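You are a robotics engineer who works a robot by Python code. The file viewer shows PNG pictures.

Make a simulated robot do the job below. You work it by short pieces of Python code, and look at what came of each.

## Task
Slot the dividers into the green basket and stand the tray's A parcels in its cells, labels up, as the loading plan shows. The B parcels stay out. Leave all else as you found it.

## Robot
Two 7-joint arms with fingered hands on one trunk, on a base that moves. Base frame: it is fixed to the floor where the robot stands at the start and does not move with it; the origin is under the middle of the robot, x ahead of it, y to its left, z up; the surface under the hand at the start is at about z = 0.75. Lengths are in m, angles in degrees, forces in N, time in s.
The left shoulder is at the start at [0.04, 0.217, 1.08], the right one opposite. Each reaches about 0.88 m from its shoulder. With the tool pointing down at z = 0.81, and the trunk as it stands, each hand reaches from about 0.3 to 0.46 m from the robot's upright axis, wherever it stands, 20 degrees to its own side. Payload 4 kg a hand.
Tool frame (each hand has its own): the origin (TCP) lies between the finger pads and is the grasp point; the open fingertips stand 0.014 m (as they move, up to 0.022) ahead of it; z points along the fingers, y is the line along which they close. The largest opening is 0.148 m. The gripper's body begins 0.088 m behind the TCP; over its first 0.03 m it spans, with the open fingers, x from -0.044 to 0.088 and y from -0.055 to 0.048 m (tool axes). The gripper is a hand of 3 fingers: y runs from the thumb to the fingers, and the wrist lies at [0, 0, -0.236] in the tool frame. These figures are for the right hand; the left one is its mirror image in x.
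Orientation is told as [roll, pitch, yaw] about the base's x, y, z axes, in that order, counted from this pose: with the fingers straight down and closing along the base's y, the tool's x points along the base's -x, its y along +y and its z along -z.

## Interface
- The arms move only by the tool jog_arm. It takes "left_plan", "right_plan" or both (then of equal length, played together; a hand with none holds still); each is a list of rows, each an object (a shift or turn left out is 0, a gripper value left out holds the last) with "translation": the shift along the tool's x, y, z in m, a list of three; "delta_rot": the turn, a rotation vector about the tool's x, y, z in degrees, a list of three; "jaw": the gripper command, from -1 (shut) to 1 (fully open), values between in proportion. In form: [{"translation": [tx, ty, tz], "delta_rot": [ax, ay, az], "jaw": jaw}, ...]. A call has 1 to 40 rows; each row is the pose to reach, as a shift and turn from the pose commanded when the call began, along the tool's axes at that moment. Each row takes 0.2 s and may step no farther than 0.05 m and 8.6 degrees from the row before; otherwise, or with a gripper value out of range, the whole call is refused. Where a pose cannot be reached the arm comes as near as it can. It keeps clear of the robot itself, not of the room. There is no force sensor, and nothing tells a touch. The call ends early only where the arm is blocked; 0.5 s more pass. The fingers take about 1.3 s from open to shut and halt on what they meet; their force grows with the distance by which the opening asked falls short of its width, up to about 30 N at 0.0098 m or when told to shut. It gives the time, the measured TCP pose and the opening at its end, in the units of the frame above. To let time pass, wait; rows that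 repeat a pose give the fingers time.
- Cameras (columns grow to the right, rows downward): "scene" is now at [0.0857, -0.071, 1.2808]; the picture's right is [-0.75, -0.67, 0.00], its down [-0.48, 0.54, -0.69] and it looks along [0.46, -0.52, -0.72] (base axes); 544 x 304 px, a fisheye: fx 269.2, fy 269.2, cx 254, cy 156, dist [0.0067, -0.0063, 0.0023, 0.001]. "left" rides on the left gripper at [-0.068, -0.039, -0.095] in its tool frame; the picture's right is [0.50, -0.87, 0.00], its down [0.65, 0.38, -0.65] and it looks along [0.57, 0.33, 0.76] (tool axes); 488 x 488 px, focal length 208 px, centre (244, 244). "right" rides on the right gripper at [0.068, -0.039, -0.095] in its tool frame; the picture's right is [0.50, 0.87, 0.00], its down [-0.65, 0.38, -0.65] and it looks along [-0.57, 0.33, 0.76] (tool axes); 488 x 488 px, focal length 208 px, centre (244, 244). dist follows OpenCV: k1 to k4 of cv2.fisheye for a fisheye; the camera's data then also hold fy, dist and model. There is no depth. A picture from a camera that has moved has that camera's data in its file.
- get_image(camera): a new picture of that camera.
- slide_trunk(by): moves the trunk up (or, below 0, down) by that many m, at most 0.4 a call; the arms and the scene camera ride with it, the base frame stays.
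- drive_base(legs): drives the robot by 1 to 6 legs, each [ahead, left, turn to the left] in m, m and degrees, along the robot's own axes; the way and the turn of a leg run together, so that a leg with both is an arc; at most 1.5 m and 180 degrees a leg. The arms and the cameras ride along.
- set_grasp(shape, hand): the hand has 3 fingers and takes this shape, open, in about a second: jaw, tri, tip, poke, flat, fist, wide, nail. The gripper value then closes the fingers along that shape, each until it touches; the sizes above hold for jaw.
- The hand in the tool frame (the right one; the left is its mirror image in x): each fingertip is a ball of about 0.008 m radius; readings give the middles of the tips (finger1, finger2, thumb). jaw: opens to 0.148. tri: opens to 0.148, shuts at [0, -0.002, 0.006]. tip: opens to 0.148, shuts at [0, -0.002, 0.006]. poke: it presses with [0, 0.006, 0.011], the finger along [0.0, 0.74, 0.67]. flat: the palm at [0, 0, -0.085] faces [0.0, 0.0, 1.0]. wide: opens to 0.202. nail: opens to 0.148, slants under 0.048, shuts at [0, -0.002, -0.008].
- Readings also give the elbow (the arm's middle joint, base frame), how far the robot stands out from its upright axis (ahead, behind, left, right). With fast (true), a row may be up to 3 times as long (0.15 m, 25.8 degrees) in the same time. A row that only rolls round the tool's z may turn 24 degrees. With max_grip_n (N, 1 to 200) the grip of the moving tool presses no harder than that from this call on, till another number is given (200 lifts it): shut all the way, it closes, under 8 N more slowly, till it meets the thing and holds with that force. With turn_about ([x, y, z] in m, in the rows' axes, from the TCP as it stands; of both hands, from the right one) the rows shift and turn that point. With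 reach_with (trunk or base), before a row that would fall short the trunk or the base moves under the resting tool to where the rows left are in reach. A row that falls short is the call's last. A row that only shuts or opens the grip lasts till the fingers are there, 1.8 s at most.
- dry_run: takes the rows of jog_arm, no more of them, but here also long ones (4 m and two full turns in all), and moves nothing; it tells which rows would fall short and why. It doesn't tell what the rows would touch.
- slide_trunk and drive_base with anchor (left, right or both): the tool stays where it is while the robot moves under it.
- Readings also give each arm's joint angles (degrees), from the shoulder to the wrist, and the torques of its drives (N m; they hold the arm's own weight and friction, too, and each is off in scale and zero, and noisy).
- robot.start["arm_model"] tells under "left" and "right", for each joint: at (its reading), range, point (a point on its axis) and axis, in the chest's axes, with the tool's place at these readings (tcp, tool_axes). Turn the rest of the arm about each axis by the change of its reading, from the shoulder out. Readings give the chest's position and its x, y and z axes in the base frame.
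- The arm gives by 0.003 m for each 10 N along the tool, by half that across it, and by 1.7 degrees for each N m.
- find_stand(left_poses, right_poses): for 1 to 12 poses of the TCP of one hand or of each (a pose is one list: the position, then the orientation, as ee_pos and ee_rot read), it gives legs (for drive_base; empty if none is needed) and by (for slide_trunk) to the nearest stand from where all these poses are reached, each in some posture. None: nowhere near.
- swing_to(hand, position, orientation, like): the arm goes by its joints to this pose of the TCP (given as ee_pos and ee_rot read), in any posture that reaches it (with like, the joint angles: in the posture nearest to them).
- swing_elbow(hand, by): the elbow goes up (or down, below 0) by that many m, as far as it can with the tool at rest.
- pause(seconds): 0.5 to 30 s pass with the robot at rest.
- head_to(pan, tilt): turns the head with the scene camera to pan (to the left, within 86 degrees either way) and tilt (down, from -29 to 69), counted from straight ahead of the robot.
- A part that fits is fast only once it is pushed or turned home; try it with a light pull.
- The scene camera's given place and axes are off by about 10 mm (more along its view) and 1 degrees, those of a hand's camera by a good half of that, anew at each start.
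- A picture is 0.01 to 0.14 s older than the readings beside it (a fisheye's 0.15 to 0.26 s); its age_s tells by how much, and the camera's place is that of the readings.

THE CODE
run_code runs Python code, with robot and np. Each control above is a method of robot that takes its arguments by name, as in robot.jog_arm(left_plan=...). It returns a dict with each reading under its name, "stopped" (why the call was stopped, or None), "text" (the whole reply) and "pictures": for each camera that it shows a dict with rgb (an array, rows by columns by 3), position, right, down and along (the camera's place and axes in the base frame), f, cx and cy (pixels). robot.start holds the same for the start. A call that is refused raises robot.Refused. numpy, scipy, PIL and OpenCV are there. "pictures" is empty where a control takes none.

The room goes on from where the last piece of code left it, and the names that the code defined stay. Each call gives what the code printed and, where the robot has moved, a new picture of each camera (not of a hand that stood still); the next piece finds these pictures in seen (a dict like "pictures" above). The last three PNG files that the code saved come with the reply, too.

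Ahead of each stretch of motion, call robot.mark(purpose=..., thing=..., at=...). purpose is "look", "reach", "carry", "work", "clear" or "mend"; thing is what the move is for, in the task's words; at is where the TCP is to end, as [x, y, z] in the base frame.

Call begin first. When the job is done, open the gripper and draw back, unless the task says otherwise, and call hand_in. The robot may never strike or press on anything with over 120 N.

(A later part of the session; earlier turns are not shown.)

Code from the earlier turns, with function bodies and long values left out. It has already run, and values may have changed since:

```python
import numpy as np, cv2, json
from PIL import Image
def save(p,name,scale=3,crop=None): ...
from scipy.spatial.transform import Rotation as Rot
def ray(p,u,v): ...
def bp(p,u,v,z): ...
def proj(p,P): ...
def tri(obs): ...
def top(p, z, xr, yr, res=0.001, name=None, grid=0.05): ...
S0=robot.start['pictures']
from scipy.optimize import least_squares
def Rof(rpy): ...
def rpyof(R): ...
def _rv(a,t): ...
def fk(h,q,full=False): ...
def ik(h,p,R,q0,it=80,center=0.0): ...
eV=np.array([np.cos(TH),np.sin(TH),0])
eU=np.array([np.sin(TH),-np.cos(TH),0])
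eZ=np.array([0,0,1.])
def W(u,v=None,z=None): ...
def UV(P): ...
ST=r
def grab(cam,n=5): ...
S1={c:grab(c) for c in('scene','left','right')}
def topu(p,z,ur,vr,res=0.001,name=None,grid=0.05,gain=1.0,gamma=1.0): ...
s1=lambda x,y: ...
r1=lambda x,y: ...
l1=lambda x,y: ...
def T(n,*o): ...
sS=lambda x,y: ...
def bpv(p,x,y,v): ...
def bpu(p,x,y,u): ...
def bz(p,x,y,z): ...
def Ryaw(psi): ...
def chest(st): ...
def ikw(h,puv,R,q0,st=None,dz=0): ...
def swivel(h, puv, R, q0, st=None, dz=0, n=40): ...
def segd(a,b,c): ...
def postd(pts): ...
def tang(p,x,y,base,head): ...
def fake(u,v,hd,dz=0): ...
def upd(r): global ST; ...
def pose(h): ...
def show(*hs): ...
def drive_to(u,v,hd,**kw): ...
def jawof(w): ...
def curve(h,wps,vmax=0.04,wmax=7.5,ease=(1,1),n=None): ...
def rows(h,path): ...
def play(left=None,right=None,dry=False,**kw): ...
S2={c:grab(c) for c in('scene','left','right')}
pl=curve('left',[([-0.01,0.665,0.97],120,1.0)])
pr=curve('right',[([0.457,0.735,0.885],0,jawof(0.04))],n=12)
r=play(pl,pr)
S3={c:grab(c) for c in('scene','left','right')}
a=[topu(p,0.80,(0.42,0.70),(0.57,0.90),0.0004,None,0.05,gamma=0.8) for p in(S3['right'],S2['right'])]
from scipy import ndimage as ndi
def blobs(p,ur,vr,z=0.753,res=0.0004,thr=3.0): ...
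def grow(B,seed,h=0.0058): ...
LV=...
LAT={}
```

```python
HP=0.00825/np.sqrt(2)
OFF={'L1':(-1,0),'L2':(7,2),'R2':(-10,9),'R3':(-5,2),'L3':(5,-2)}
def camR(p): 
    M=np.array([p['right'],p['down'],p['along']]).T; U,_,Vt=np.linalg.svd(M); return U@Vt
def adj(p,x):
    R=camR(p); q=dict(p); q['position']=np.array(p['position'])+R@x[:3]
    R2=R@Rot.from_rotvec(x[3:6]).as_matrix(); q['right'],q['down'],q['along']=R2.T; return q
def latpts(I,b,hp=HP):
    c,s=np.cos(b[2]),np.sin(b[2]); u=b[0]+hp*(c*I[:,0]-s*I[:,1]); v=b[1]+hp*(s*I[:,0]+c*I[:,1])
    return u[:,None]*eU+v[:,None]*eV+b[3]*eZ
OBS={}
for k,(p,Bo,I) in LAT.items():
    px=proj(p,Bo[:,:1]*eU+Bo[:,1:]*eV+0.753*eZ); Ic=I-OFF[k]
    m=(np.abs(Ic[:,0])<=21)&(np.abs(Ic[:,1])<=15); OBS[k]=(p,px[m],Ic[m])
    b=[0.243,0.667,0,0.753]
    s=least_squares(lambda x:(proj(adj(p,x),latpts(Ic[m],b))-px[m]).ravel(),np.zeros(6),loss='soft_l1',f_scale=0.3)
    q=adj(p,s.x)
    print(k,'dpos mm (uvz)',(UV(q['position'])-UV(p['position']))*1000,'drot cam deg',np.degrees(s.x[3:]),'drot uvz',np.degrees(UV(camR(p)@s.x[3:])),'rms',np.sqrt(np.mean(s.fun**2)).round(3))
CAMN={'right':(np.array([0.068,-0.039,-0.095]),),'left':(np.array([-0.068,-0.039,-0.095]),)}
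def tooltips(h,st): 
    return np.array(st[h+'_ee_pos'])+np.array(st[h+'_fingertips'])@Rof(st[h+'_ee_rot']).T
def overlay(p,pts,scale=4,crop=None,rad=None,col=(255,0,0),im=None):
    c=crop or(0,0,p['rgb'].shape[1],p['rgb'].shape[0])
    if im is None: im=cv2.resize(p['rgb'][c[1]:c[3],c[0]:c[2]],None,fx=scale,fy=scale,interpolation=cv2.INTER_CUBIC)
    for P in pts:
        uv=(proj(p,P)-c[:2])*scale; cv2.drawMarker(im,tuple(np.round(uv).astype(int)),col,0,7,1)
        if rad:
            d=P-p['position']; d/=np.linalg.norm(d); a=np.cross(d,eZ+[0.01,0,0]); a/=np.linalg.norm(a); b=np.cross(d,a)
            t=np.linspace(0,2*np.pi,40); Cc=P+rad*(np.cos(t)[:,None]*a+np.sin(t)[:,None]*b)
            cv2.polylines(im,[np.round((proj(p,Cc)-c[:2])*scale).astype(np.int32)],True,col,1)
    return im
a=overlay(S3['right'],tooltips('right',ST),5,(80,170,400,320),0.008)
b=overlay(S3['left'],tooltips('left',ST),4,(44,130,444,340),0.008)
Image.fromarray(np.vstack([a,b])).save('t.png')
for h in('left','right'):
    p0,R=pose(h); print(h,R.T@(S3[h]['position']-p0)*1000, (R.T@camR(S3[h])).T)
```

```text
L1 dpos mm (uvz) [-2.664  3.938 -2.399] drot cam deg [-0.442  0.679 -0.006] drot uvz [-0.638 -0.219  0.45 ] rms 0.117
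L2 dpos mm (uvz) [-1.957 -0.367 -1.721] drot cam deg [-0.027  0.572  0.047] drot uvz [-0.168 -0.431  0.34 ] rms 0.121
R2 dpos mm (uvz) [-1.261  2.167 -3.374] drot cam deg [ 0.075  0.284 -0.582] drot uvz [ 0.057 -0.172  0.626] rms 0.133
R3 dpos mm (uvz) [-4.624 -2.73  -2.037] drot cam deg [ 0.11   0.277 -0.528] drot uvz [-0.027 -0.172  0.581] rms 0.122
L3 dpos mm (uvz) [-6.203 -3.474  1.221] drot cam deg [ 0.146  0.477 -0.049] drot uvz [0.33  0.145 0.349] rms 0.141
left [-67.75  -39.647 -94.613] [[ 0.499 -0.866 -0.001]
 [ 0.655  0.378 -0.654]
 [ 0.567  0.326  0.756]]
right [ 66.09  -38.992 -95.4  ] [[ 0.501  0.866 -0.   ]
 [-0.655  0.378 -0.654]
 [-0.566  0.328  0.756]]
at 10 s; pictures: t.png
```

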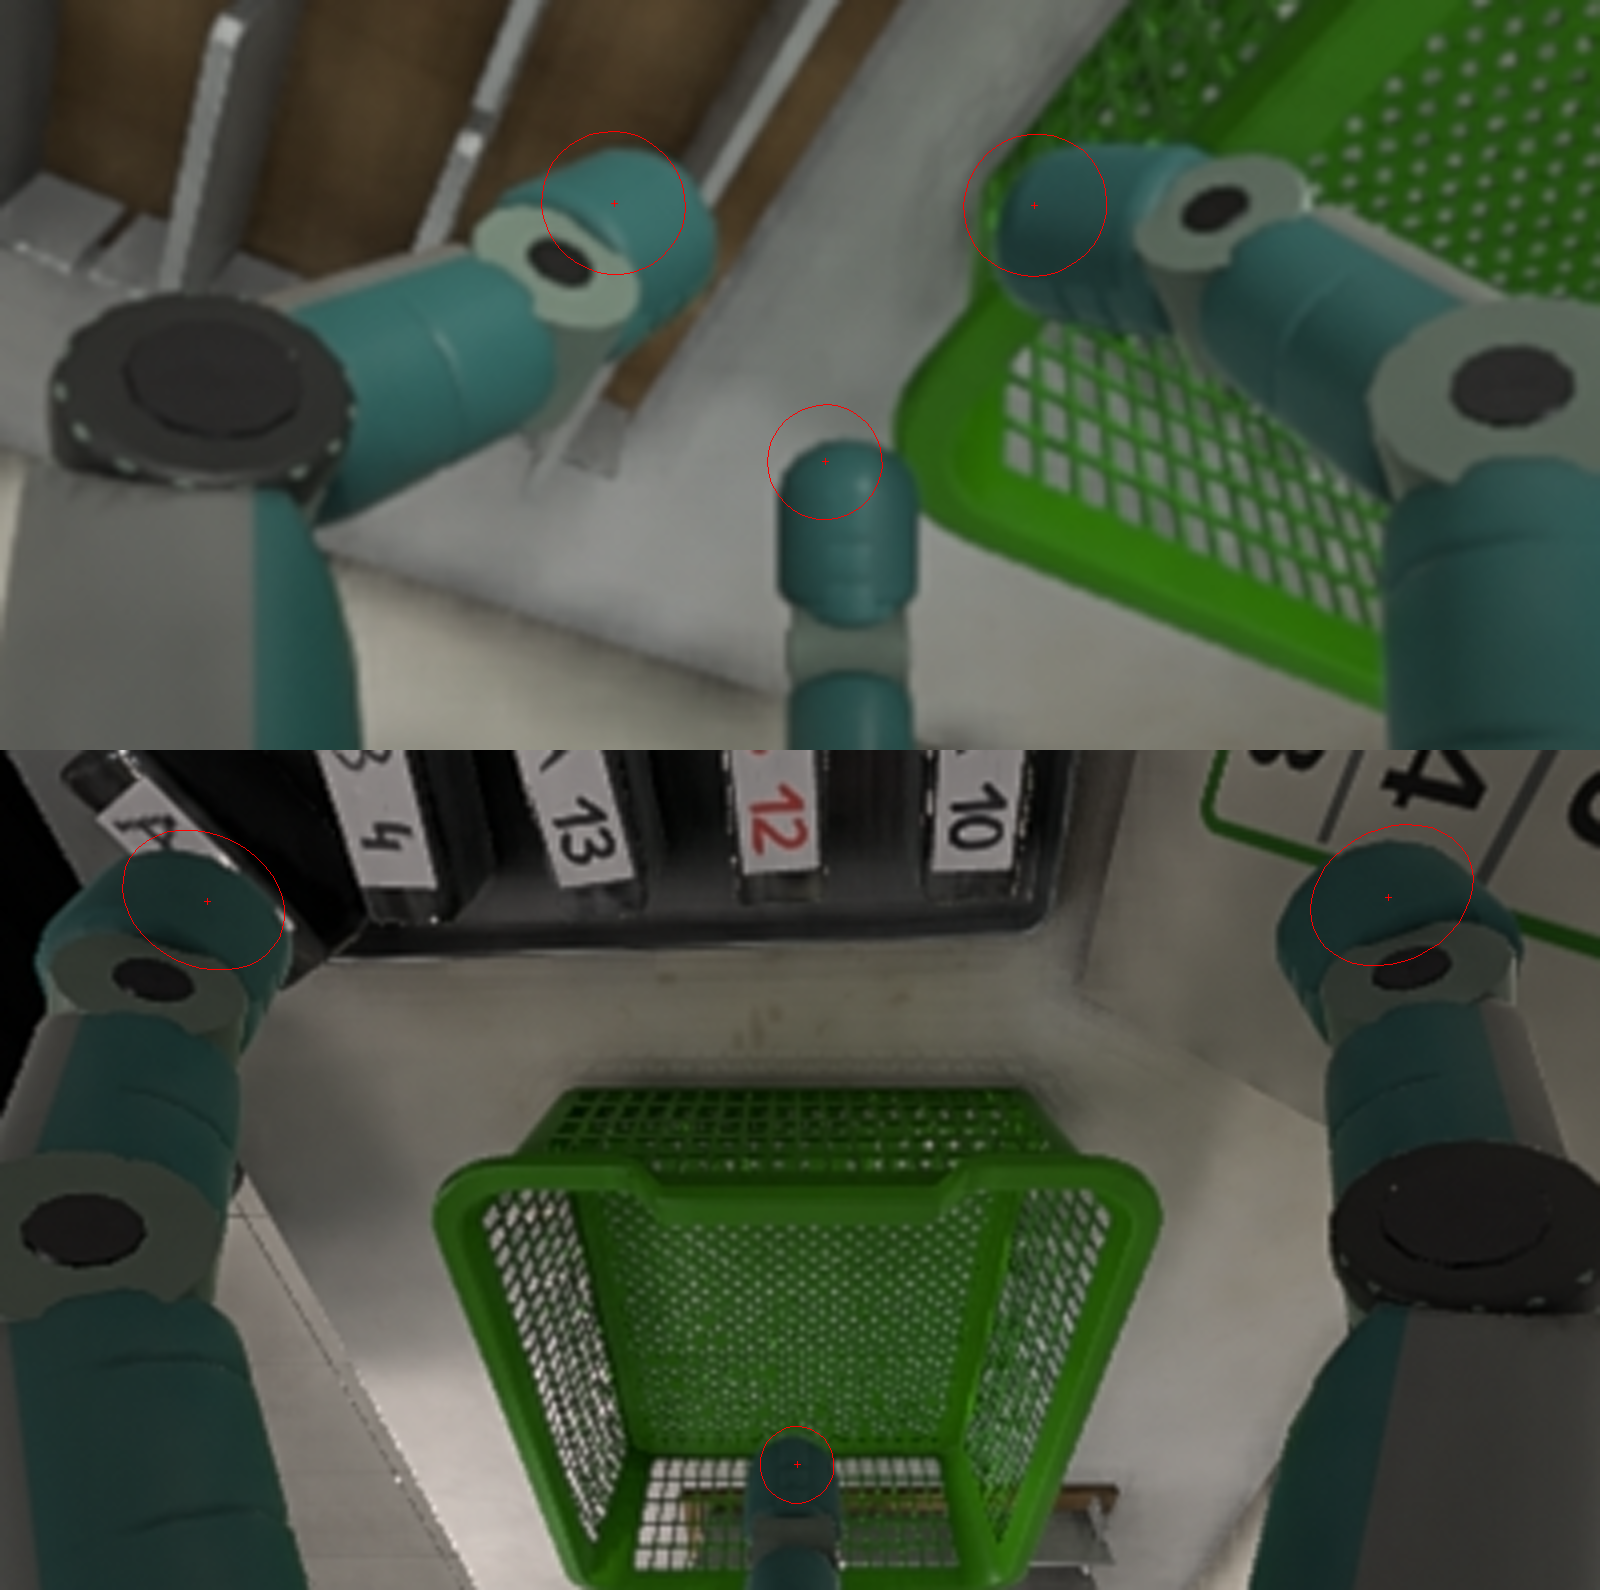

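```python
cen=W(0.245,0.667,0.754)
TH=np.radians(-23.15); THD=-23.15
eV=np.array([np.cos(TH),np.sin(TH),0]);eU=np.array([np.sin(TH),-np.cos(TH),0])
def Ryaw(psi): return Rof([0,0,THD+psi])
def rpyt(R): return rpyof(Rot.from_euler('z',-THD,degrees=True).as_matrix()@R)
def show(*hs):
    for h in hs or('left','right'):
        print(h,'uvz',np.round(UV(ST[h+'_ee_pos']),4).tolist(),'rpy_t',np.round(rpyt(pose(h)[1]),1),'w',ST[h+'_gripper_width'],'elb',UV(ST[h+'_elbow']),'q',np.round(ST[h+'_joint angles']),'t',ST['clock'])
print(UV(cen)); BL=[0.240,0.669,0,0.754]
PN={}
for k,(p,px,Ic) in OBS.items():
    s=least_squares(lambda x:(proj(adj(p,x),latpts(Ic,BL))-px).ravel(),np.zeros(6),loss='soft_l1',f_scale=0.3)
    PN[k]=adj(p,s.x); print(k,'dcam mm',s.x[:3]*1000,'uvz',UV(PN[k]['position']-p['position'])*1000,'deg',np.degrees(s.x[3:]))
# nominal mounts (tool frame)
def mount(h):
    s=1 if h=='right' else -1
    M=np.array([[0.5,0.866*s,0],[-0.655*s,0.378,-0.654],[-0.566*s,0.327,0.756]]).T; U,_,Vt=np.linalg.svd(M); M=U@Vt
    return {'position':np.array([0.068*s,-0.0393,-0.095]),'right':M[:,0],'down':M[:,1],'along':M[:,2],'f':207.5,'cx':244.,'cy':244.}
def tipsat(r): return np.array([[0.866*r,0.5*r,0.006],[-0.866*r,0.5*r,0.006],[0,-r,0.006]])
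tR=np.vstack([tipsat(0.0279),tipsat(0.082)])
oR=np.array([[294,215.2],[249.6,269.4],[208.4,214.2],[1012/2.5,375/2.5+17.5],[622/2.5,752/2.5+9.5],[246/2.5,377/2.5+17.5]])
tL=tipsat(0.082)*[-1,1,1]
oL=np.array([[44+196/4,130+(172)/4],[44+794/4,130+(725)/4],[44+1386/4,130+(163)/4]])
MT={}
for h,t,o,rot in(('right',tR,oR,[0.09,-0.01,-0.21]),('left',tL,oL,[-0.05,0.27,0.33])):
    m=mount(h); f=lambda x:np.r_[(proj(adj(m,np.r_[x[:3],np.radians(rot)]),t-[0,0,x[3]])-o).ravel(),(x[3]-0.001)/0.0005]
    s=least_squares(f,np.zeros(4)); print(h,s.x*1000,s.fun); MT[h]=adj(m,np.r_[s.x[:3],np.radians(rot)]); print(MT[h]['position']*1000)
save(S3['right'],'a.png',6,(0,0,244,244)); save(S3['right'],'b.png',6,(190,0,400,200)); save(S2['right'],'c.png',7,(0,45,215,290))
```

```text
[0.24  0.669 0.754]
L1 dcam mm [-1.73  -2.975 -0.726] uvz [-0.158  3.223 -1.399] deg [-0.444  0.383  0.333]
L2 dcam mm [ 0.434 -1.216 -0.103] uvz [ 0.709  0.809 -0.721] deg [-0.028  0.277  0.386]
R2 dcam mm [ 0.055 -0.96   2.309] uvz [-0.575  0.536 -2.374] deg [ 0.074 -0.01  -0.241]
R3 dcam mm [ 4.364 -2.76  -1.013] uvz [-2.357 -4.588 -1.037] deg [ 0.11  -0.017 -0.187]
L3 dcam mm [-0.712 -1.572 -4.284] uvz [-3.98  -0.743  2.221] deg [0.144 0.184 0.292]
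right [-3.648 -1.     3.705  1.   ] [ 0.707  1.052 -0.27  -1.446 -1.491  1.736  0.037  0.003 -0.704  0.948  1.193 -1.891  0.   ]
[ 64.732 -41.626 -91.543]
left [ 0.234 -2.606  1.049  1.   ] [-0.094 -0.594  0.616  0.293 -0.246  0.436  0.   ]
[-68.995 -40.145 -92.502]
at 10 s; pictures: a.png, b.png, c.png
```

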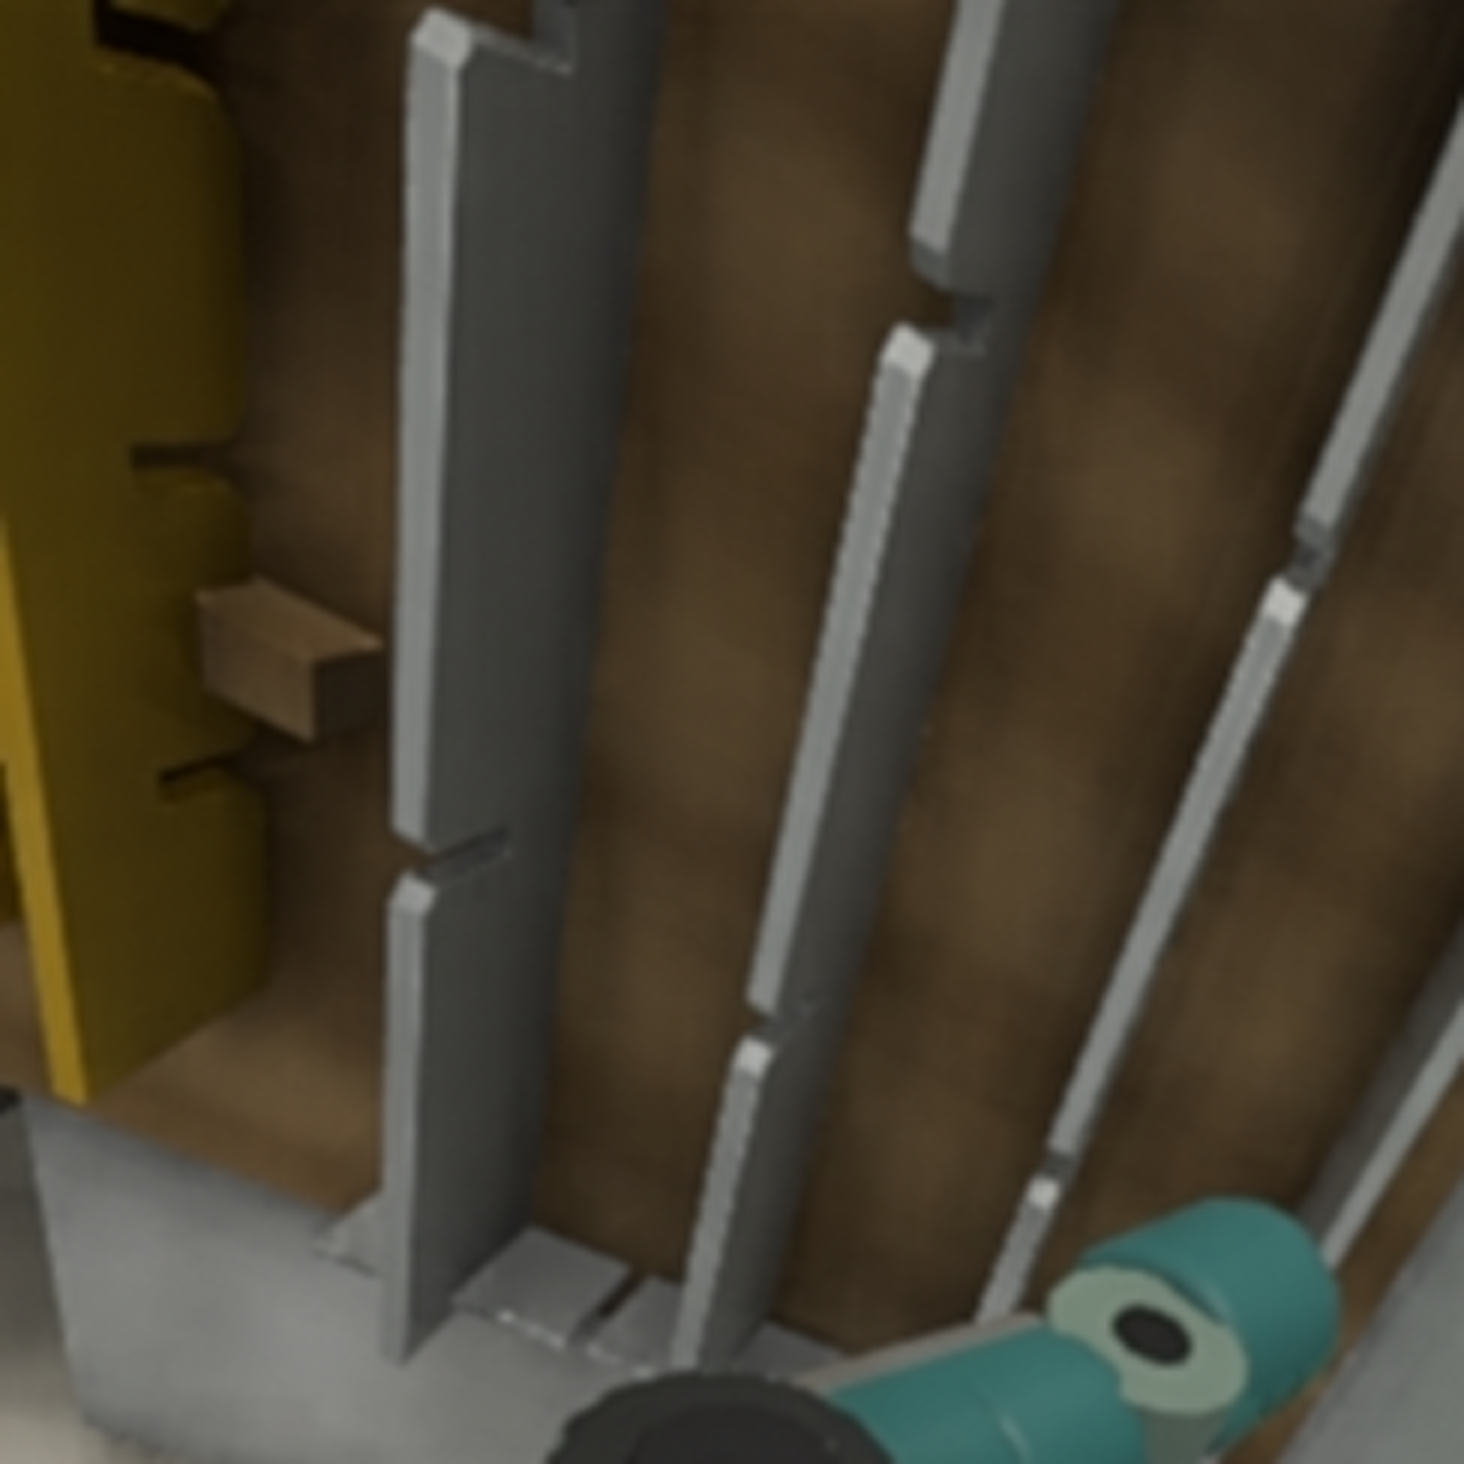

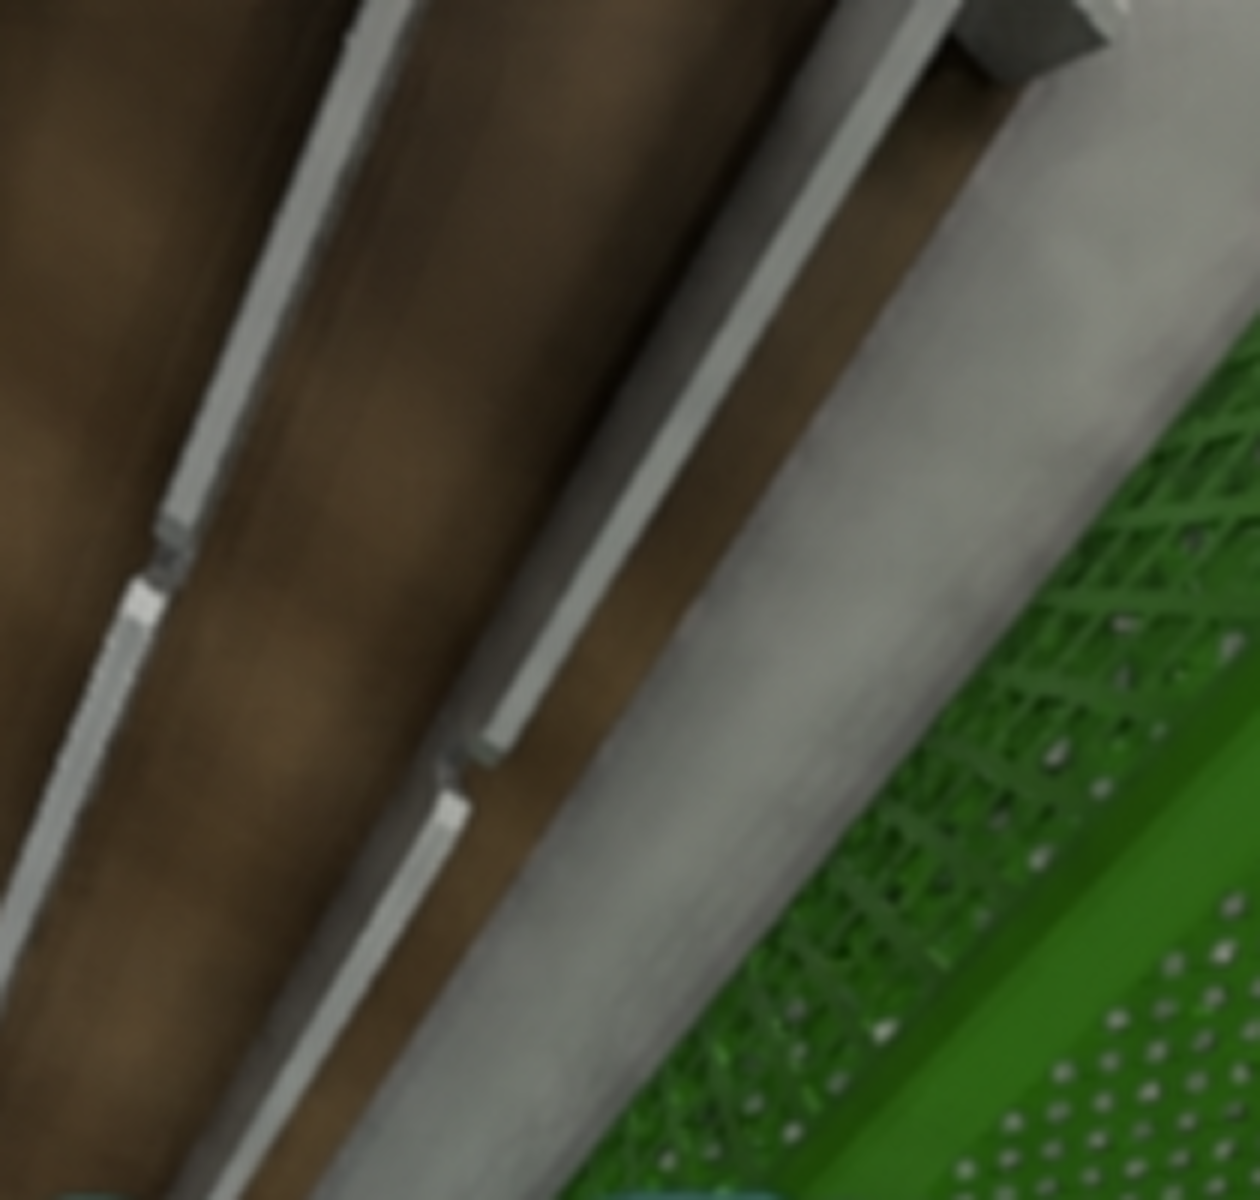

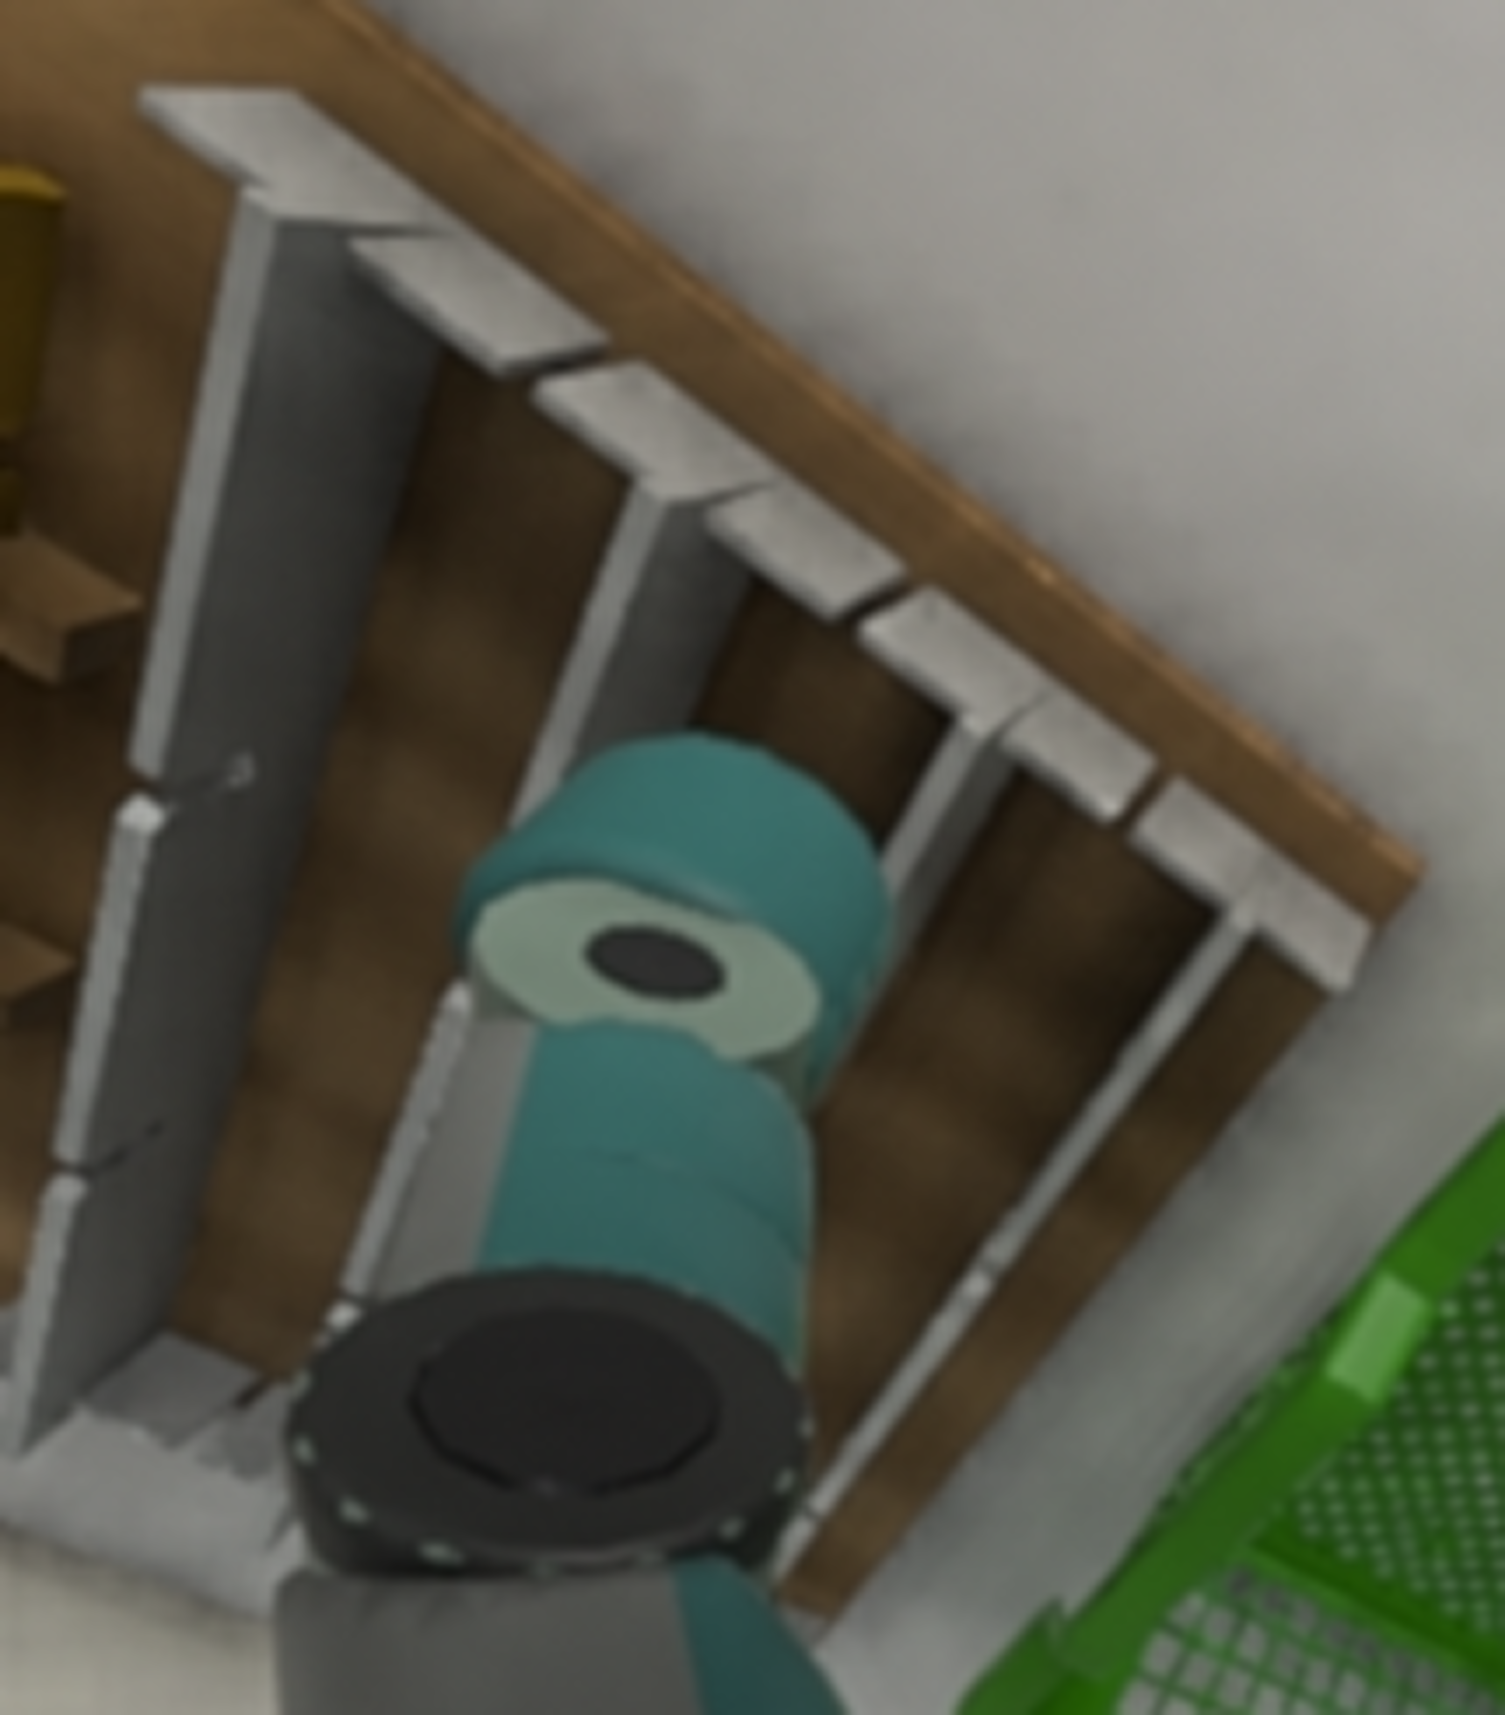

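```python
r3=lambda x,y:(PN['R3'],x/6,y/6)
r2=lambda x,y:(PN['R2'],x/7,45+y/7)
T('g4 near chamfer',r3(442,36),r2(140,815))
T('g4 far chamfer',r3(415,890),r2(65,1187))
T('g1 near chamfer',(PN['R3'],190+452/6,806/6),r2(980,1283))
T('g3 near chamfer',r3(908,345),r2(457,995))
T('block corner',r3(382,642),r2(75,965))
T('g4 back foot corner',r3(525,1228),r2(172,1333))
T('g4 back top',r3(395,1362),r2(12,1455))
T('g1 flange corner',(PN['R3'],190+1108/6,42/6),r2(1345,990))
def side(p,u,vr,zr,res=0.0002,gamma=0.7,axis='u',grid=0.01):
    a=np.arange(vr[0],vr[1],res)+res/2; zs=np.arange(zr[1],zr[0],-res)-res/2
    Z,A=np.meshgrid(zs,a,indexing='ij')
    P=(u*eU+A[...,None]*eV if axis=='u' else u*eV+A[...,None]*eU)+Z[...,None]*eZ
    uv=proj(p,P).astype(np.float32)-0.5
    im=cv2.remap(p['rgb'],uv[...,0],uv[...,1],cv2.INTER_CUBIC); im=np.clip(255*(im/255.)**gamma,0,255).astype(np.uint8).copy()
    for z in np.arange(np.ceil(zr[0]/grid)*grid,zr[1],grid):
        i=int(round((zr[1]-z)/res)); cv2.putText(im,'%.2f'%z,(2,i),0,0.4,(255,255,0),1)
        for v in np.arange(np.ceil(vr[0]/grid)*grid,vr[1],grid): cv2.drawMarker(im,(int(round((v-vr[0])/res)),i),(255,0,255),0,3,1)
    for v in np.arange(np.ceil(vr[0]/grid/2)*grid*2,vr[1],grid*2): cv2.putText(im,'%.2f'%v,(int((v-vr[0])/res)-15,12),0,0.4,(255,255,0),1)
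    return im
a=[topu(PN[k],0.798,(0.42,0.70),(0.57,0.90),0.0004,None,0.05,gamma=0.8) for k in('R3','R2')]
Image.fromarray(np.hstack(a)).save('t2.png')
```

```text
g4 near chamfer [0.587 0.697 0.799] [array([-0.8, -0.5]), array([0.5, 0.2])]
g4 far chamfer [0.585 0.787 0.8  ] [array([-0.8, -0.2]), array([0.6, 0.1])]
g1 near chamfer [0.45  0.696 0.798] [array([0. , 0.1]), array([-0., -0.])]
g3 near chamfer [0.541 0.696 0.8  ] [array([-1.1, -0.8]), array([0.7, 0.3])]
block corner [0.611 0.775 0.763] [array([-0.7, -0.2]), array([0.5, 0.1])]
g4 back foot corner [0.584 0.875 0.76 ] [array([0.5, 0.1]), array([-0.4, -0.1])]
g4 back top [0.586 0.884 0.798] [array([-0.3, -0. ]), array([0.3, 0. ])]
g1 flange corner [0.429 0.602 0.784] [array([0.1, 0.1]), array([-0., -0.])]
at 10 s; pictures: t2.png
```

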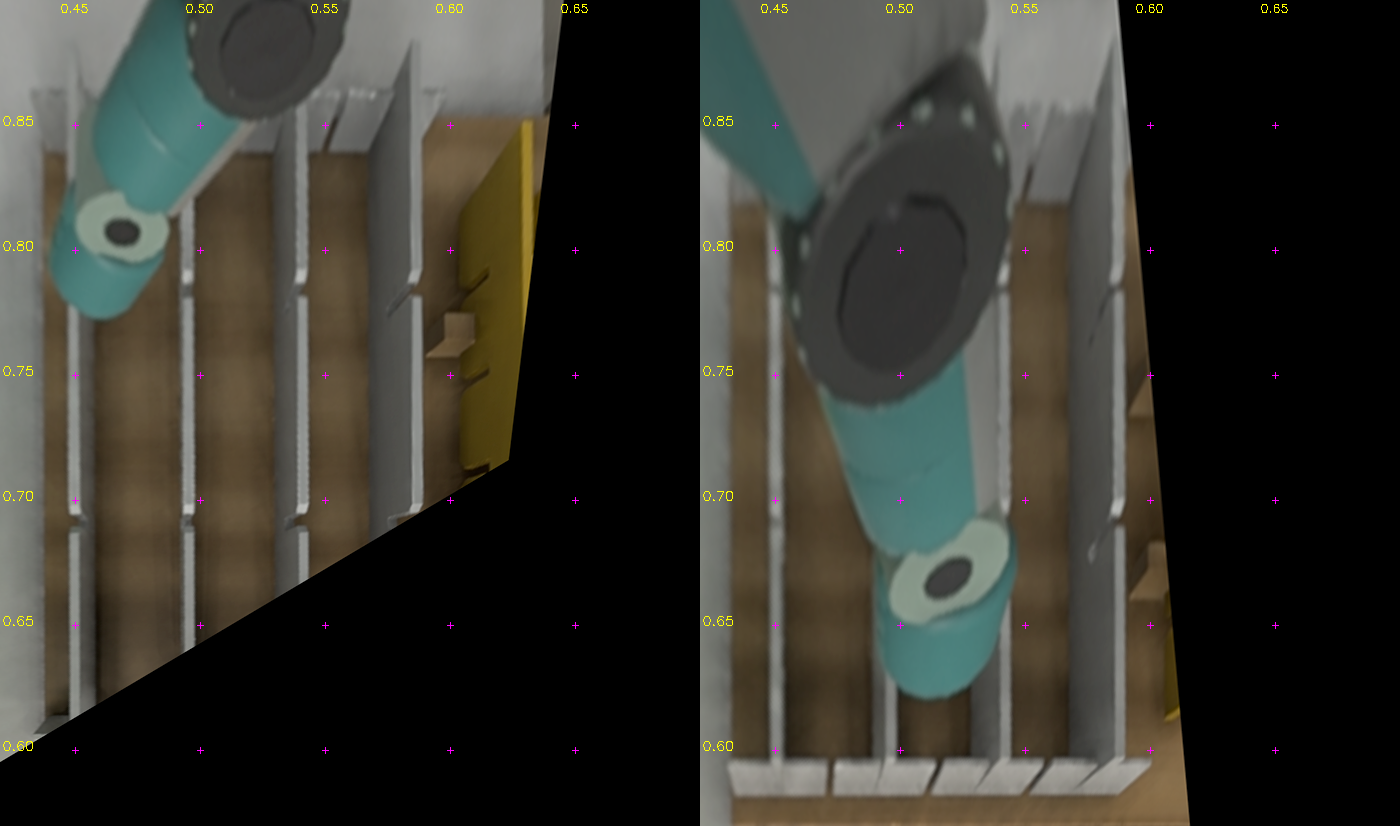

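```python
a=side(PN['R3'],0.5847,(0.59,0.89),(0.75,0.81),0.0002)
b=side(PN['R2'],0.5852,(0.59,0.89),(0.75,0.81),0.0002)
c=side(PN['R3'],0.630,(0.59,0.89),(0.75,0.81),0.0002,gamma=0.55)
d=side(PN['R2'],0.630,(0.59,0.89),(0.75,0.81),0.0002,gamma=0.55)
Image.fromarray(np.vstack([a,b,c,d])).save('t.png')
a=[topu(PN[k],0.756,(0.08,0.40),(0.54,0.80),0.0004,None,0.02,gamma=0.7) for k in('L1','L2')]
Image.fromarray(np.hstack(a)).save('t2.png')
```

```text
at 10 s; pictures: t.png, t2.png
```

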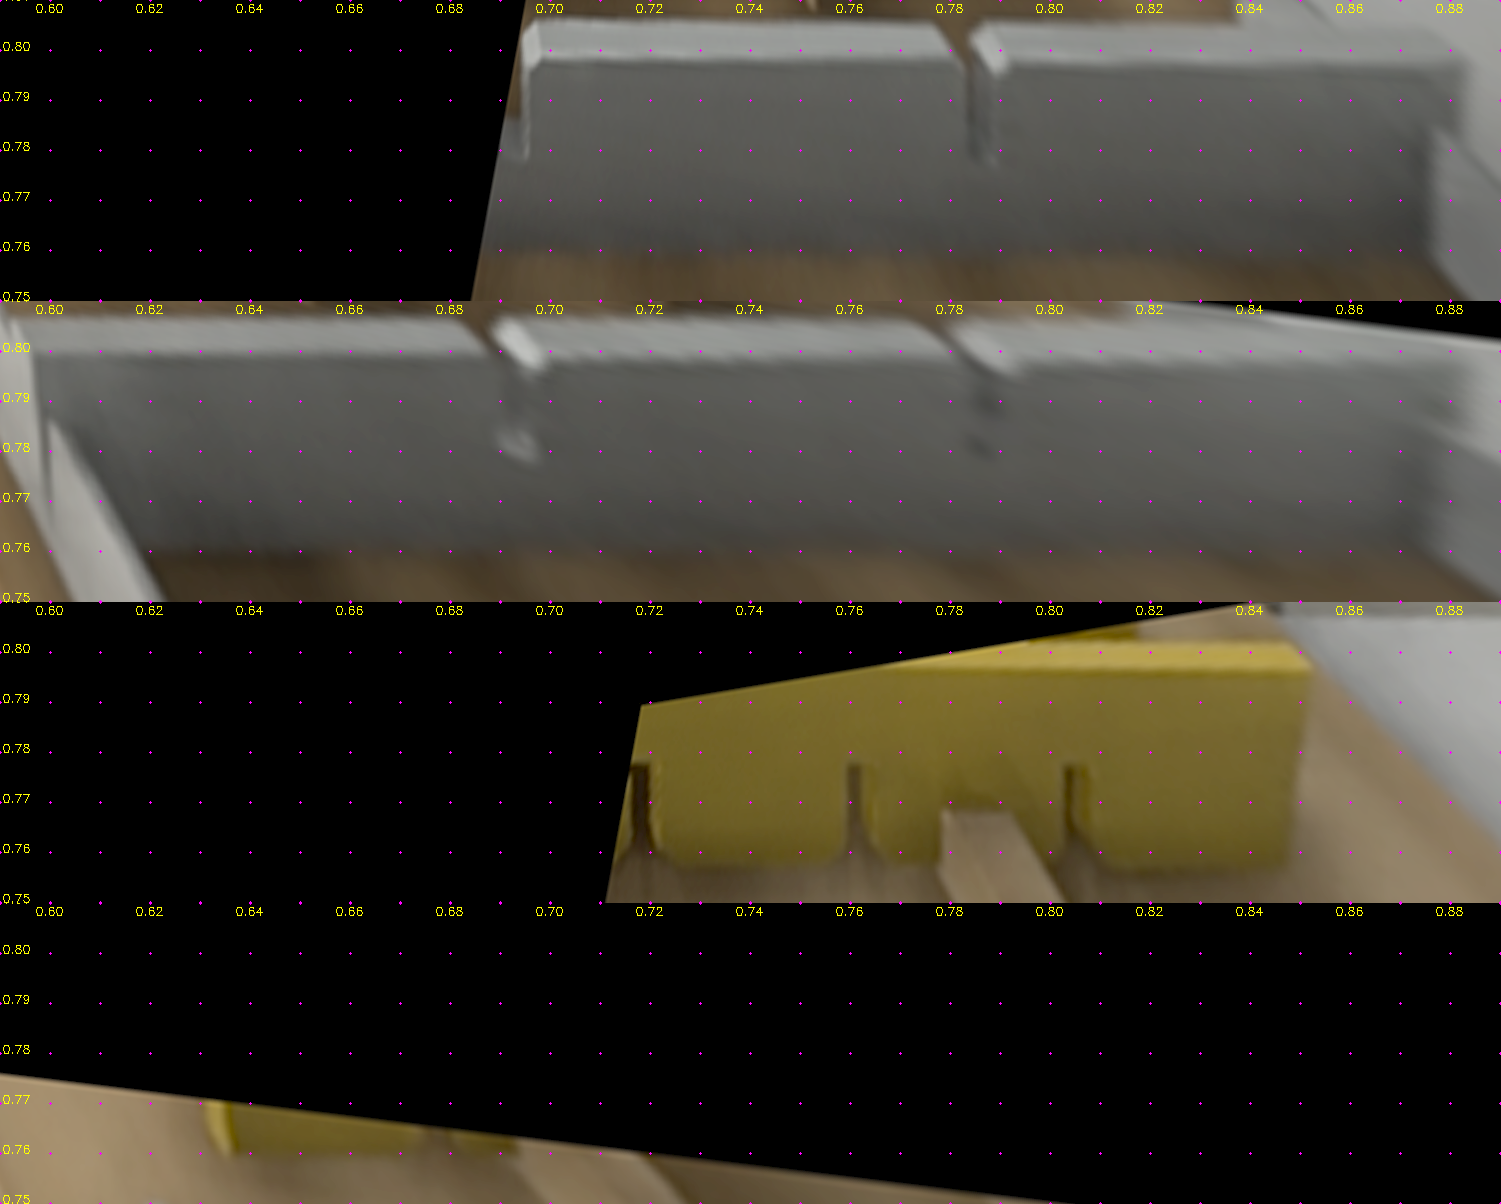

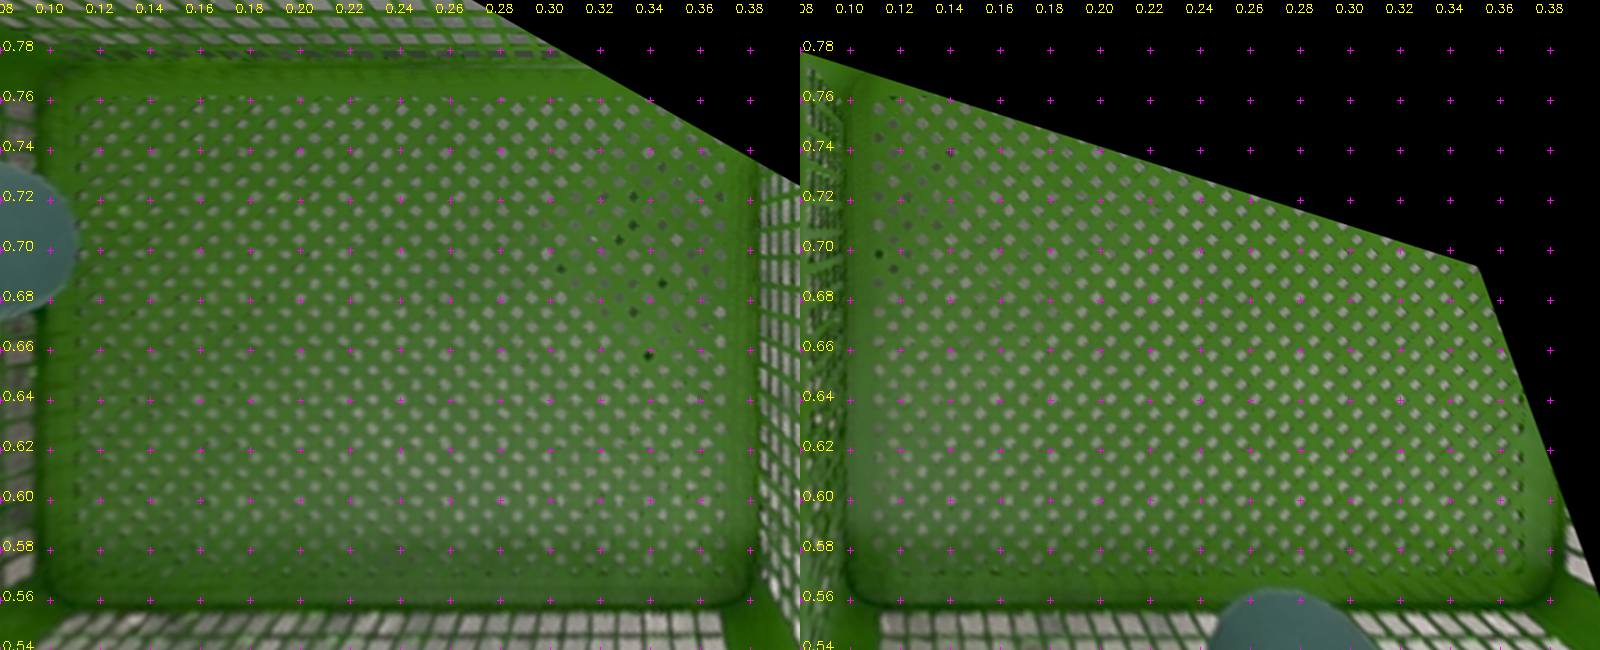

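```python
def bpplane(p,x,y,n,d):
    r=ray(p,x,y);o=np.array(p['position']);return o+r*(d-o@n)/(r@n)
m=MT['right']
for nm,pts in(('w=.04 thumb',[(479,556),(305,617),(226,620),(377,625)]),('open thumb',[(233,455),(200,612),(104,620),(288,625)])):
    for xo in(0.008,0.011):
        print(nm,xo,[np.round(bpplane(m,x/2.5,y/2.5,np.array([1.,0,0]),xo)[1:]*1000,1).tolist() for x,y in pts])
n1=np.array([0.5,-0.866,0]); r1_=np.array([0.866,0.5,0])
for nm,pts in(('w=.04 f1',[(808,529),(955,617),(887,620),(1037,620)]),('open f1',[(1033,457),(1090,614),(1000,615),(1192,625)])):
    for xo in(0.008,0.011):
        P=[bpplane(m,x/2.5,y/2.5,n1,xo) for x,y in pts]; print(nm,xo,[np.round([q@r1_*1000,q[2]*1000],1).tolist() for q in P])
# rim and handle heights from calibrated views
a=[topu(PN[k],0.838,(0.05,0.43),(0.51,0.82),0.0006,None,0.02,gamma=0.7) for k in('L1','R2','L3','R3')]
Image.fromarray(np.vstack([np.hstack(a[:2]),np.hstack(a[2:])])).save('t2.png')
save(S3['left'],'a.png',12,(235,350,320,440))
```

```text
w=.04 thumb 0.008 [[-35.4, -16.6], [-53.2, -42.8], [-59.9, -47.2], [-45.2, -39.9]]
w=.04 thumb 0.011 [[-35.7, -20.5], [-52.6, -45.4], [-59.0, -49.5], [-45.0, -42.6]]
open thumb 0.008 [[-73.7, -18.2], [-62.5, -47.3], [-68.7, -52.1], [-54.2, -44.9]]
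open thumb 0.011 [[-72.0, -22.0], [-61.4, -49.6], [-67.3, -54.2], [-53.6, -47.4]]
w=.04 f1 0.008 [[41.1, -11.9], [51.6, -41.5], [44.5, -38.1], [58.5, -45.9]]
w=.04 f1 0.011 [[40.8, -15.9], [50.8, -44.0], [44.0, -40.8], [57.3, -48.1]]
open f1 0.008 [[73.5, -17.5], [63.0, -47.3], [55.8, -43.5], [68.9, -52.4]]
open f1 0.011 [[71.6, -21.2], [61.6, -49.5], [54.8, -45.8], [67.2, -54.3]]
at 10 s; pictures: t2.png, a.png
```

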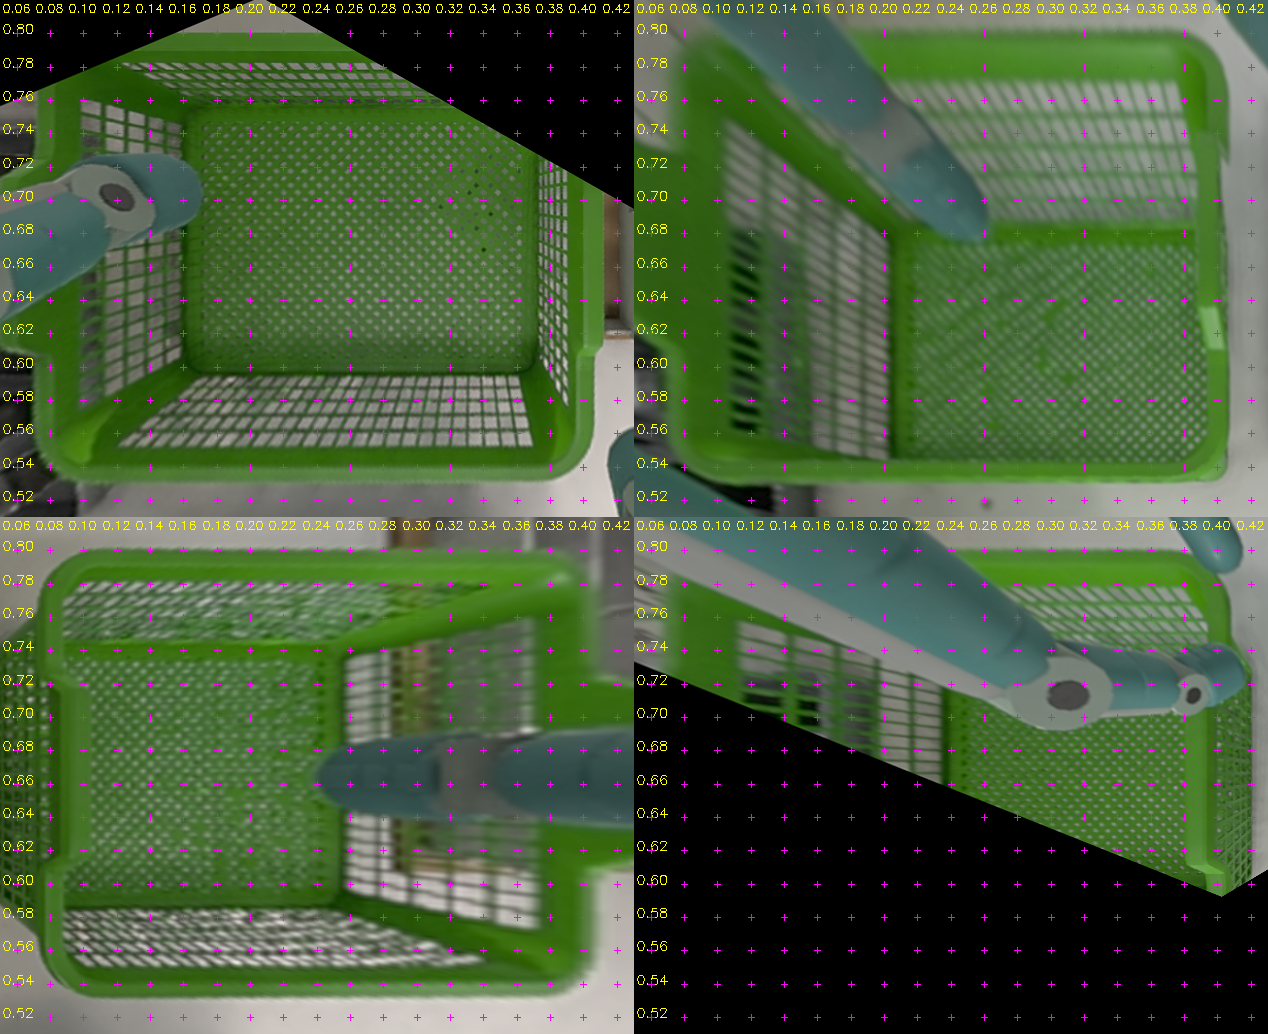

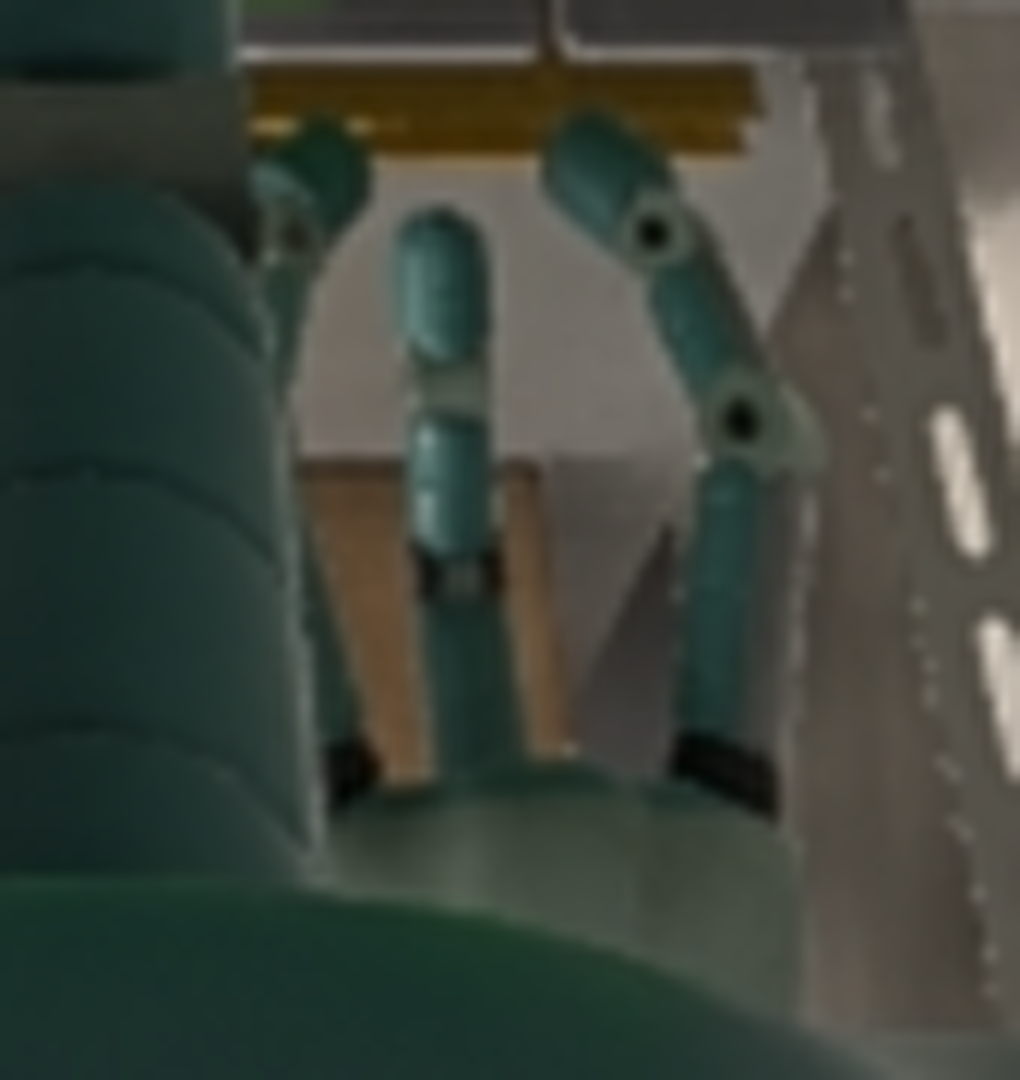

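```python
def toolB(h,pn):
    R=camR(pn)@camR(MT[h]).T; return np.array(pn['position'])-R@MT[h]['position'],R
def camfrom(h,p,R,pic):
    q=dict(pic); q['position']=p+R@MT[h]['position']; q['right'],q['down'],q['along']=(R@camR(MT[h])).T; return q
ERR={'left':(np.zeros(3),np.eye(3)),'right':(np.zeros(3),np.eye(3))}
def seterr(h,pn):
    p,R=toolB(h,pn); p0,R0_=pose(h); ERR[h]=(UV(p-p0),R@R0_.T)
    print(h,'tool in basket frame',UV(p).round(4).tolist(),rpyt(R).round(2),'err mm',ERR[h][0]*1000,np.degrees(UV(Rot.from_matrix(ERR[h][1]).as_rotvec())))
def cam(h,n=4):
    pic=grab(h,n); p0,R=pose(h); return camfrom(h,p0+W(ERR[h][0]),ERR[h][1]@R,pic)
def go(h,wps,dry=False,kw={},**k):
    e,Re=ERR[h]; w2=[]
    for w in wps:
        w=list(w)+[None]*(3-len(w)); R=w[1]
        if R is not None: R=Re.T@(Ryaw(R) if np.isscalar(R) else R)
        w2.append((np.array(w[0])-e,R,w[2]))
    pa=curve(h,w2,**k)
    return play(**{h:pa},dry=dry,**kw)
def here(h): return UV(ST[h+'_ee_pos'])+ERR[h][0]
seterr('right',PN['R3']); seterr('left',PN['L3'])
robot.mark(purpose='reach',thing='grey divider',at=W(0.448,0.740,0.7925).tolist())
go('right',[([0.4485,0.740,0.86],0,jawof(0.036)),([0.448,0.740,0.812],0)],vmax=0.025)
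p=cam('right'); save(p,'a.png',2.5)
topu(p,0.7985,(0.40,0.56),(0.62,0.84),0.0002,'t.png',0.01,gamma=0.8); print(here('right'))
```

```text
right tool in basket frame [0.444, 0.7322, 0.8905] [0.01 0.03 0.57] err mm [-5.022 -6.034  2.797] [-0.03   0.014  0.02 ]
left tool in basket frame [-0.0204, 0.6641, 0.9731] [ -0.18  -0.29 120.37] err mm [-2.974 -0.562  4.051] [-0.029  0.201  0.021]
right uvz [0.4532, 0.7453, 0.8103] rpy_t [-0.1  0.1  0. ] w 0.0348 elb [0.555 0.482 1.021] q [  69.   62.  -62.   81. -142.  120.   78.] t 11.7
[0.448 0.739 0.813]
at 12 s; pictures: scene, right, a.png, t.png
```

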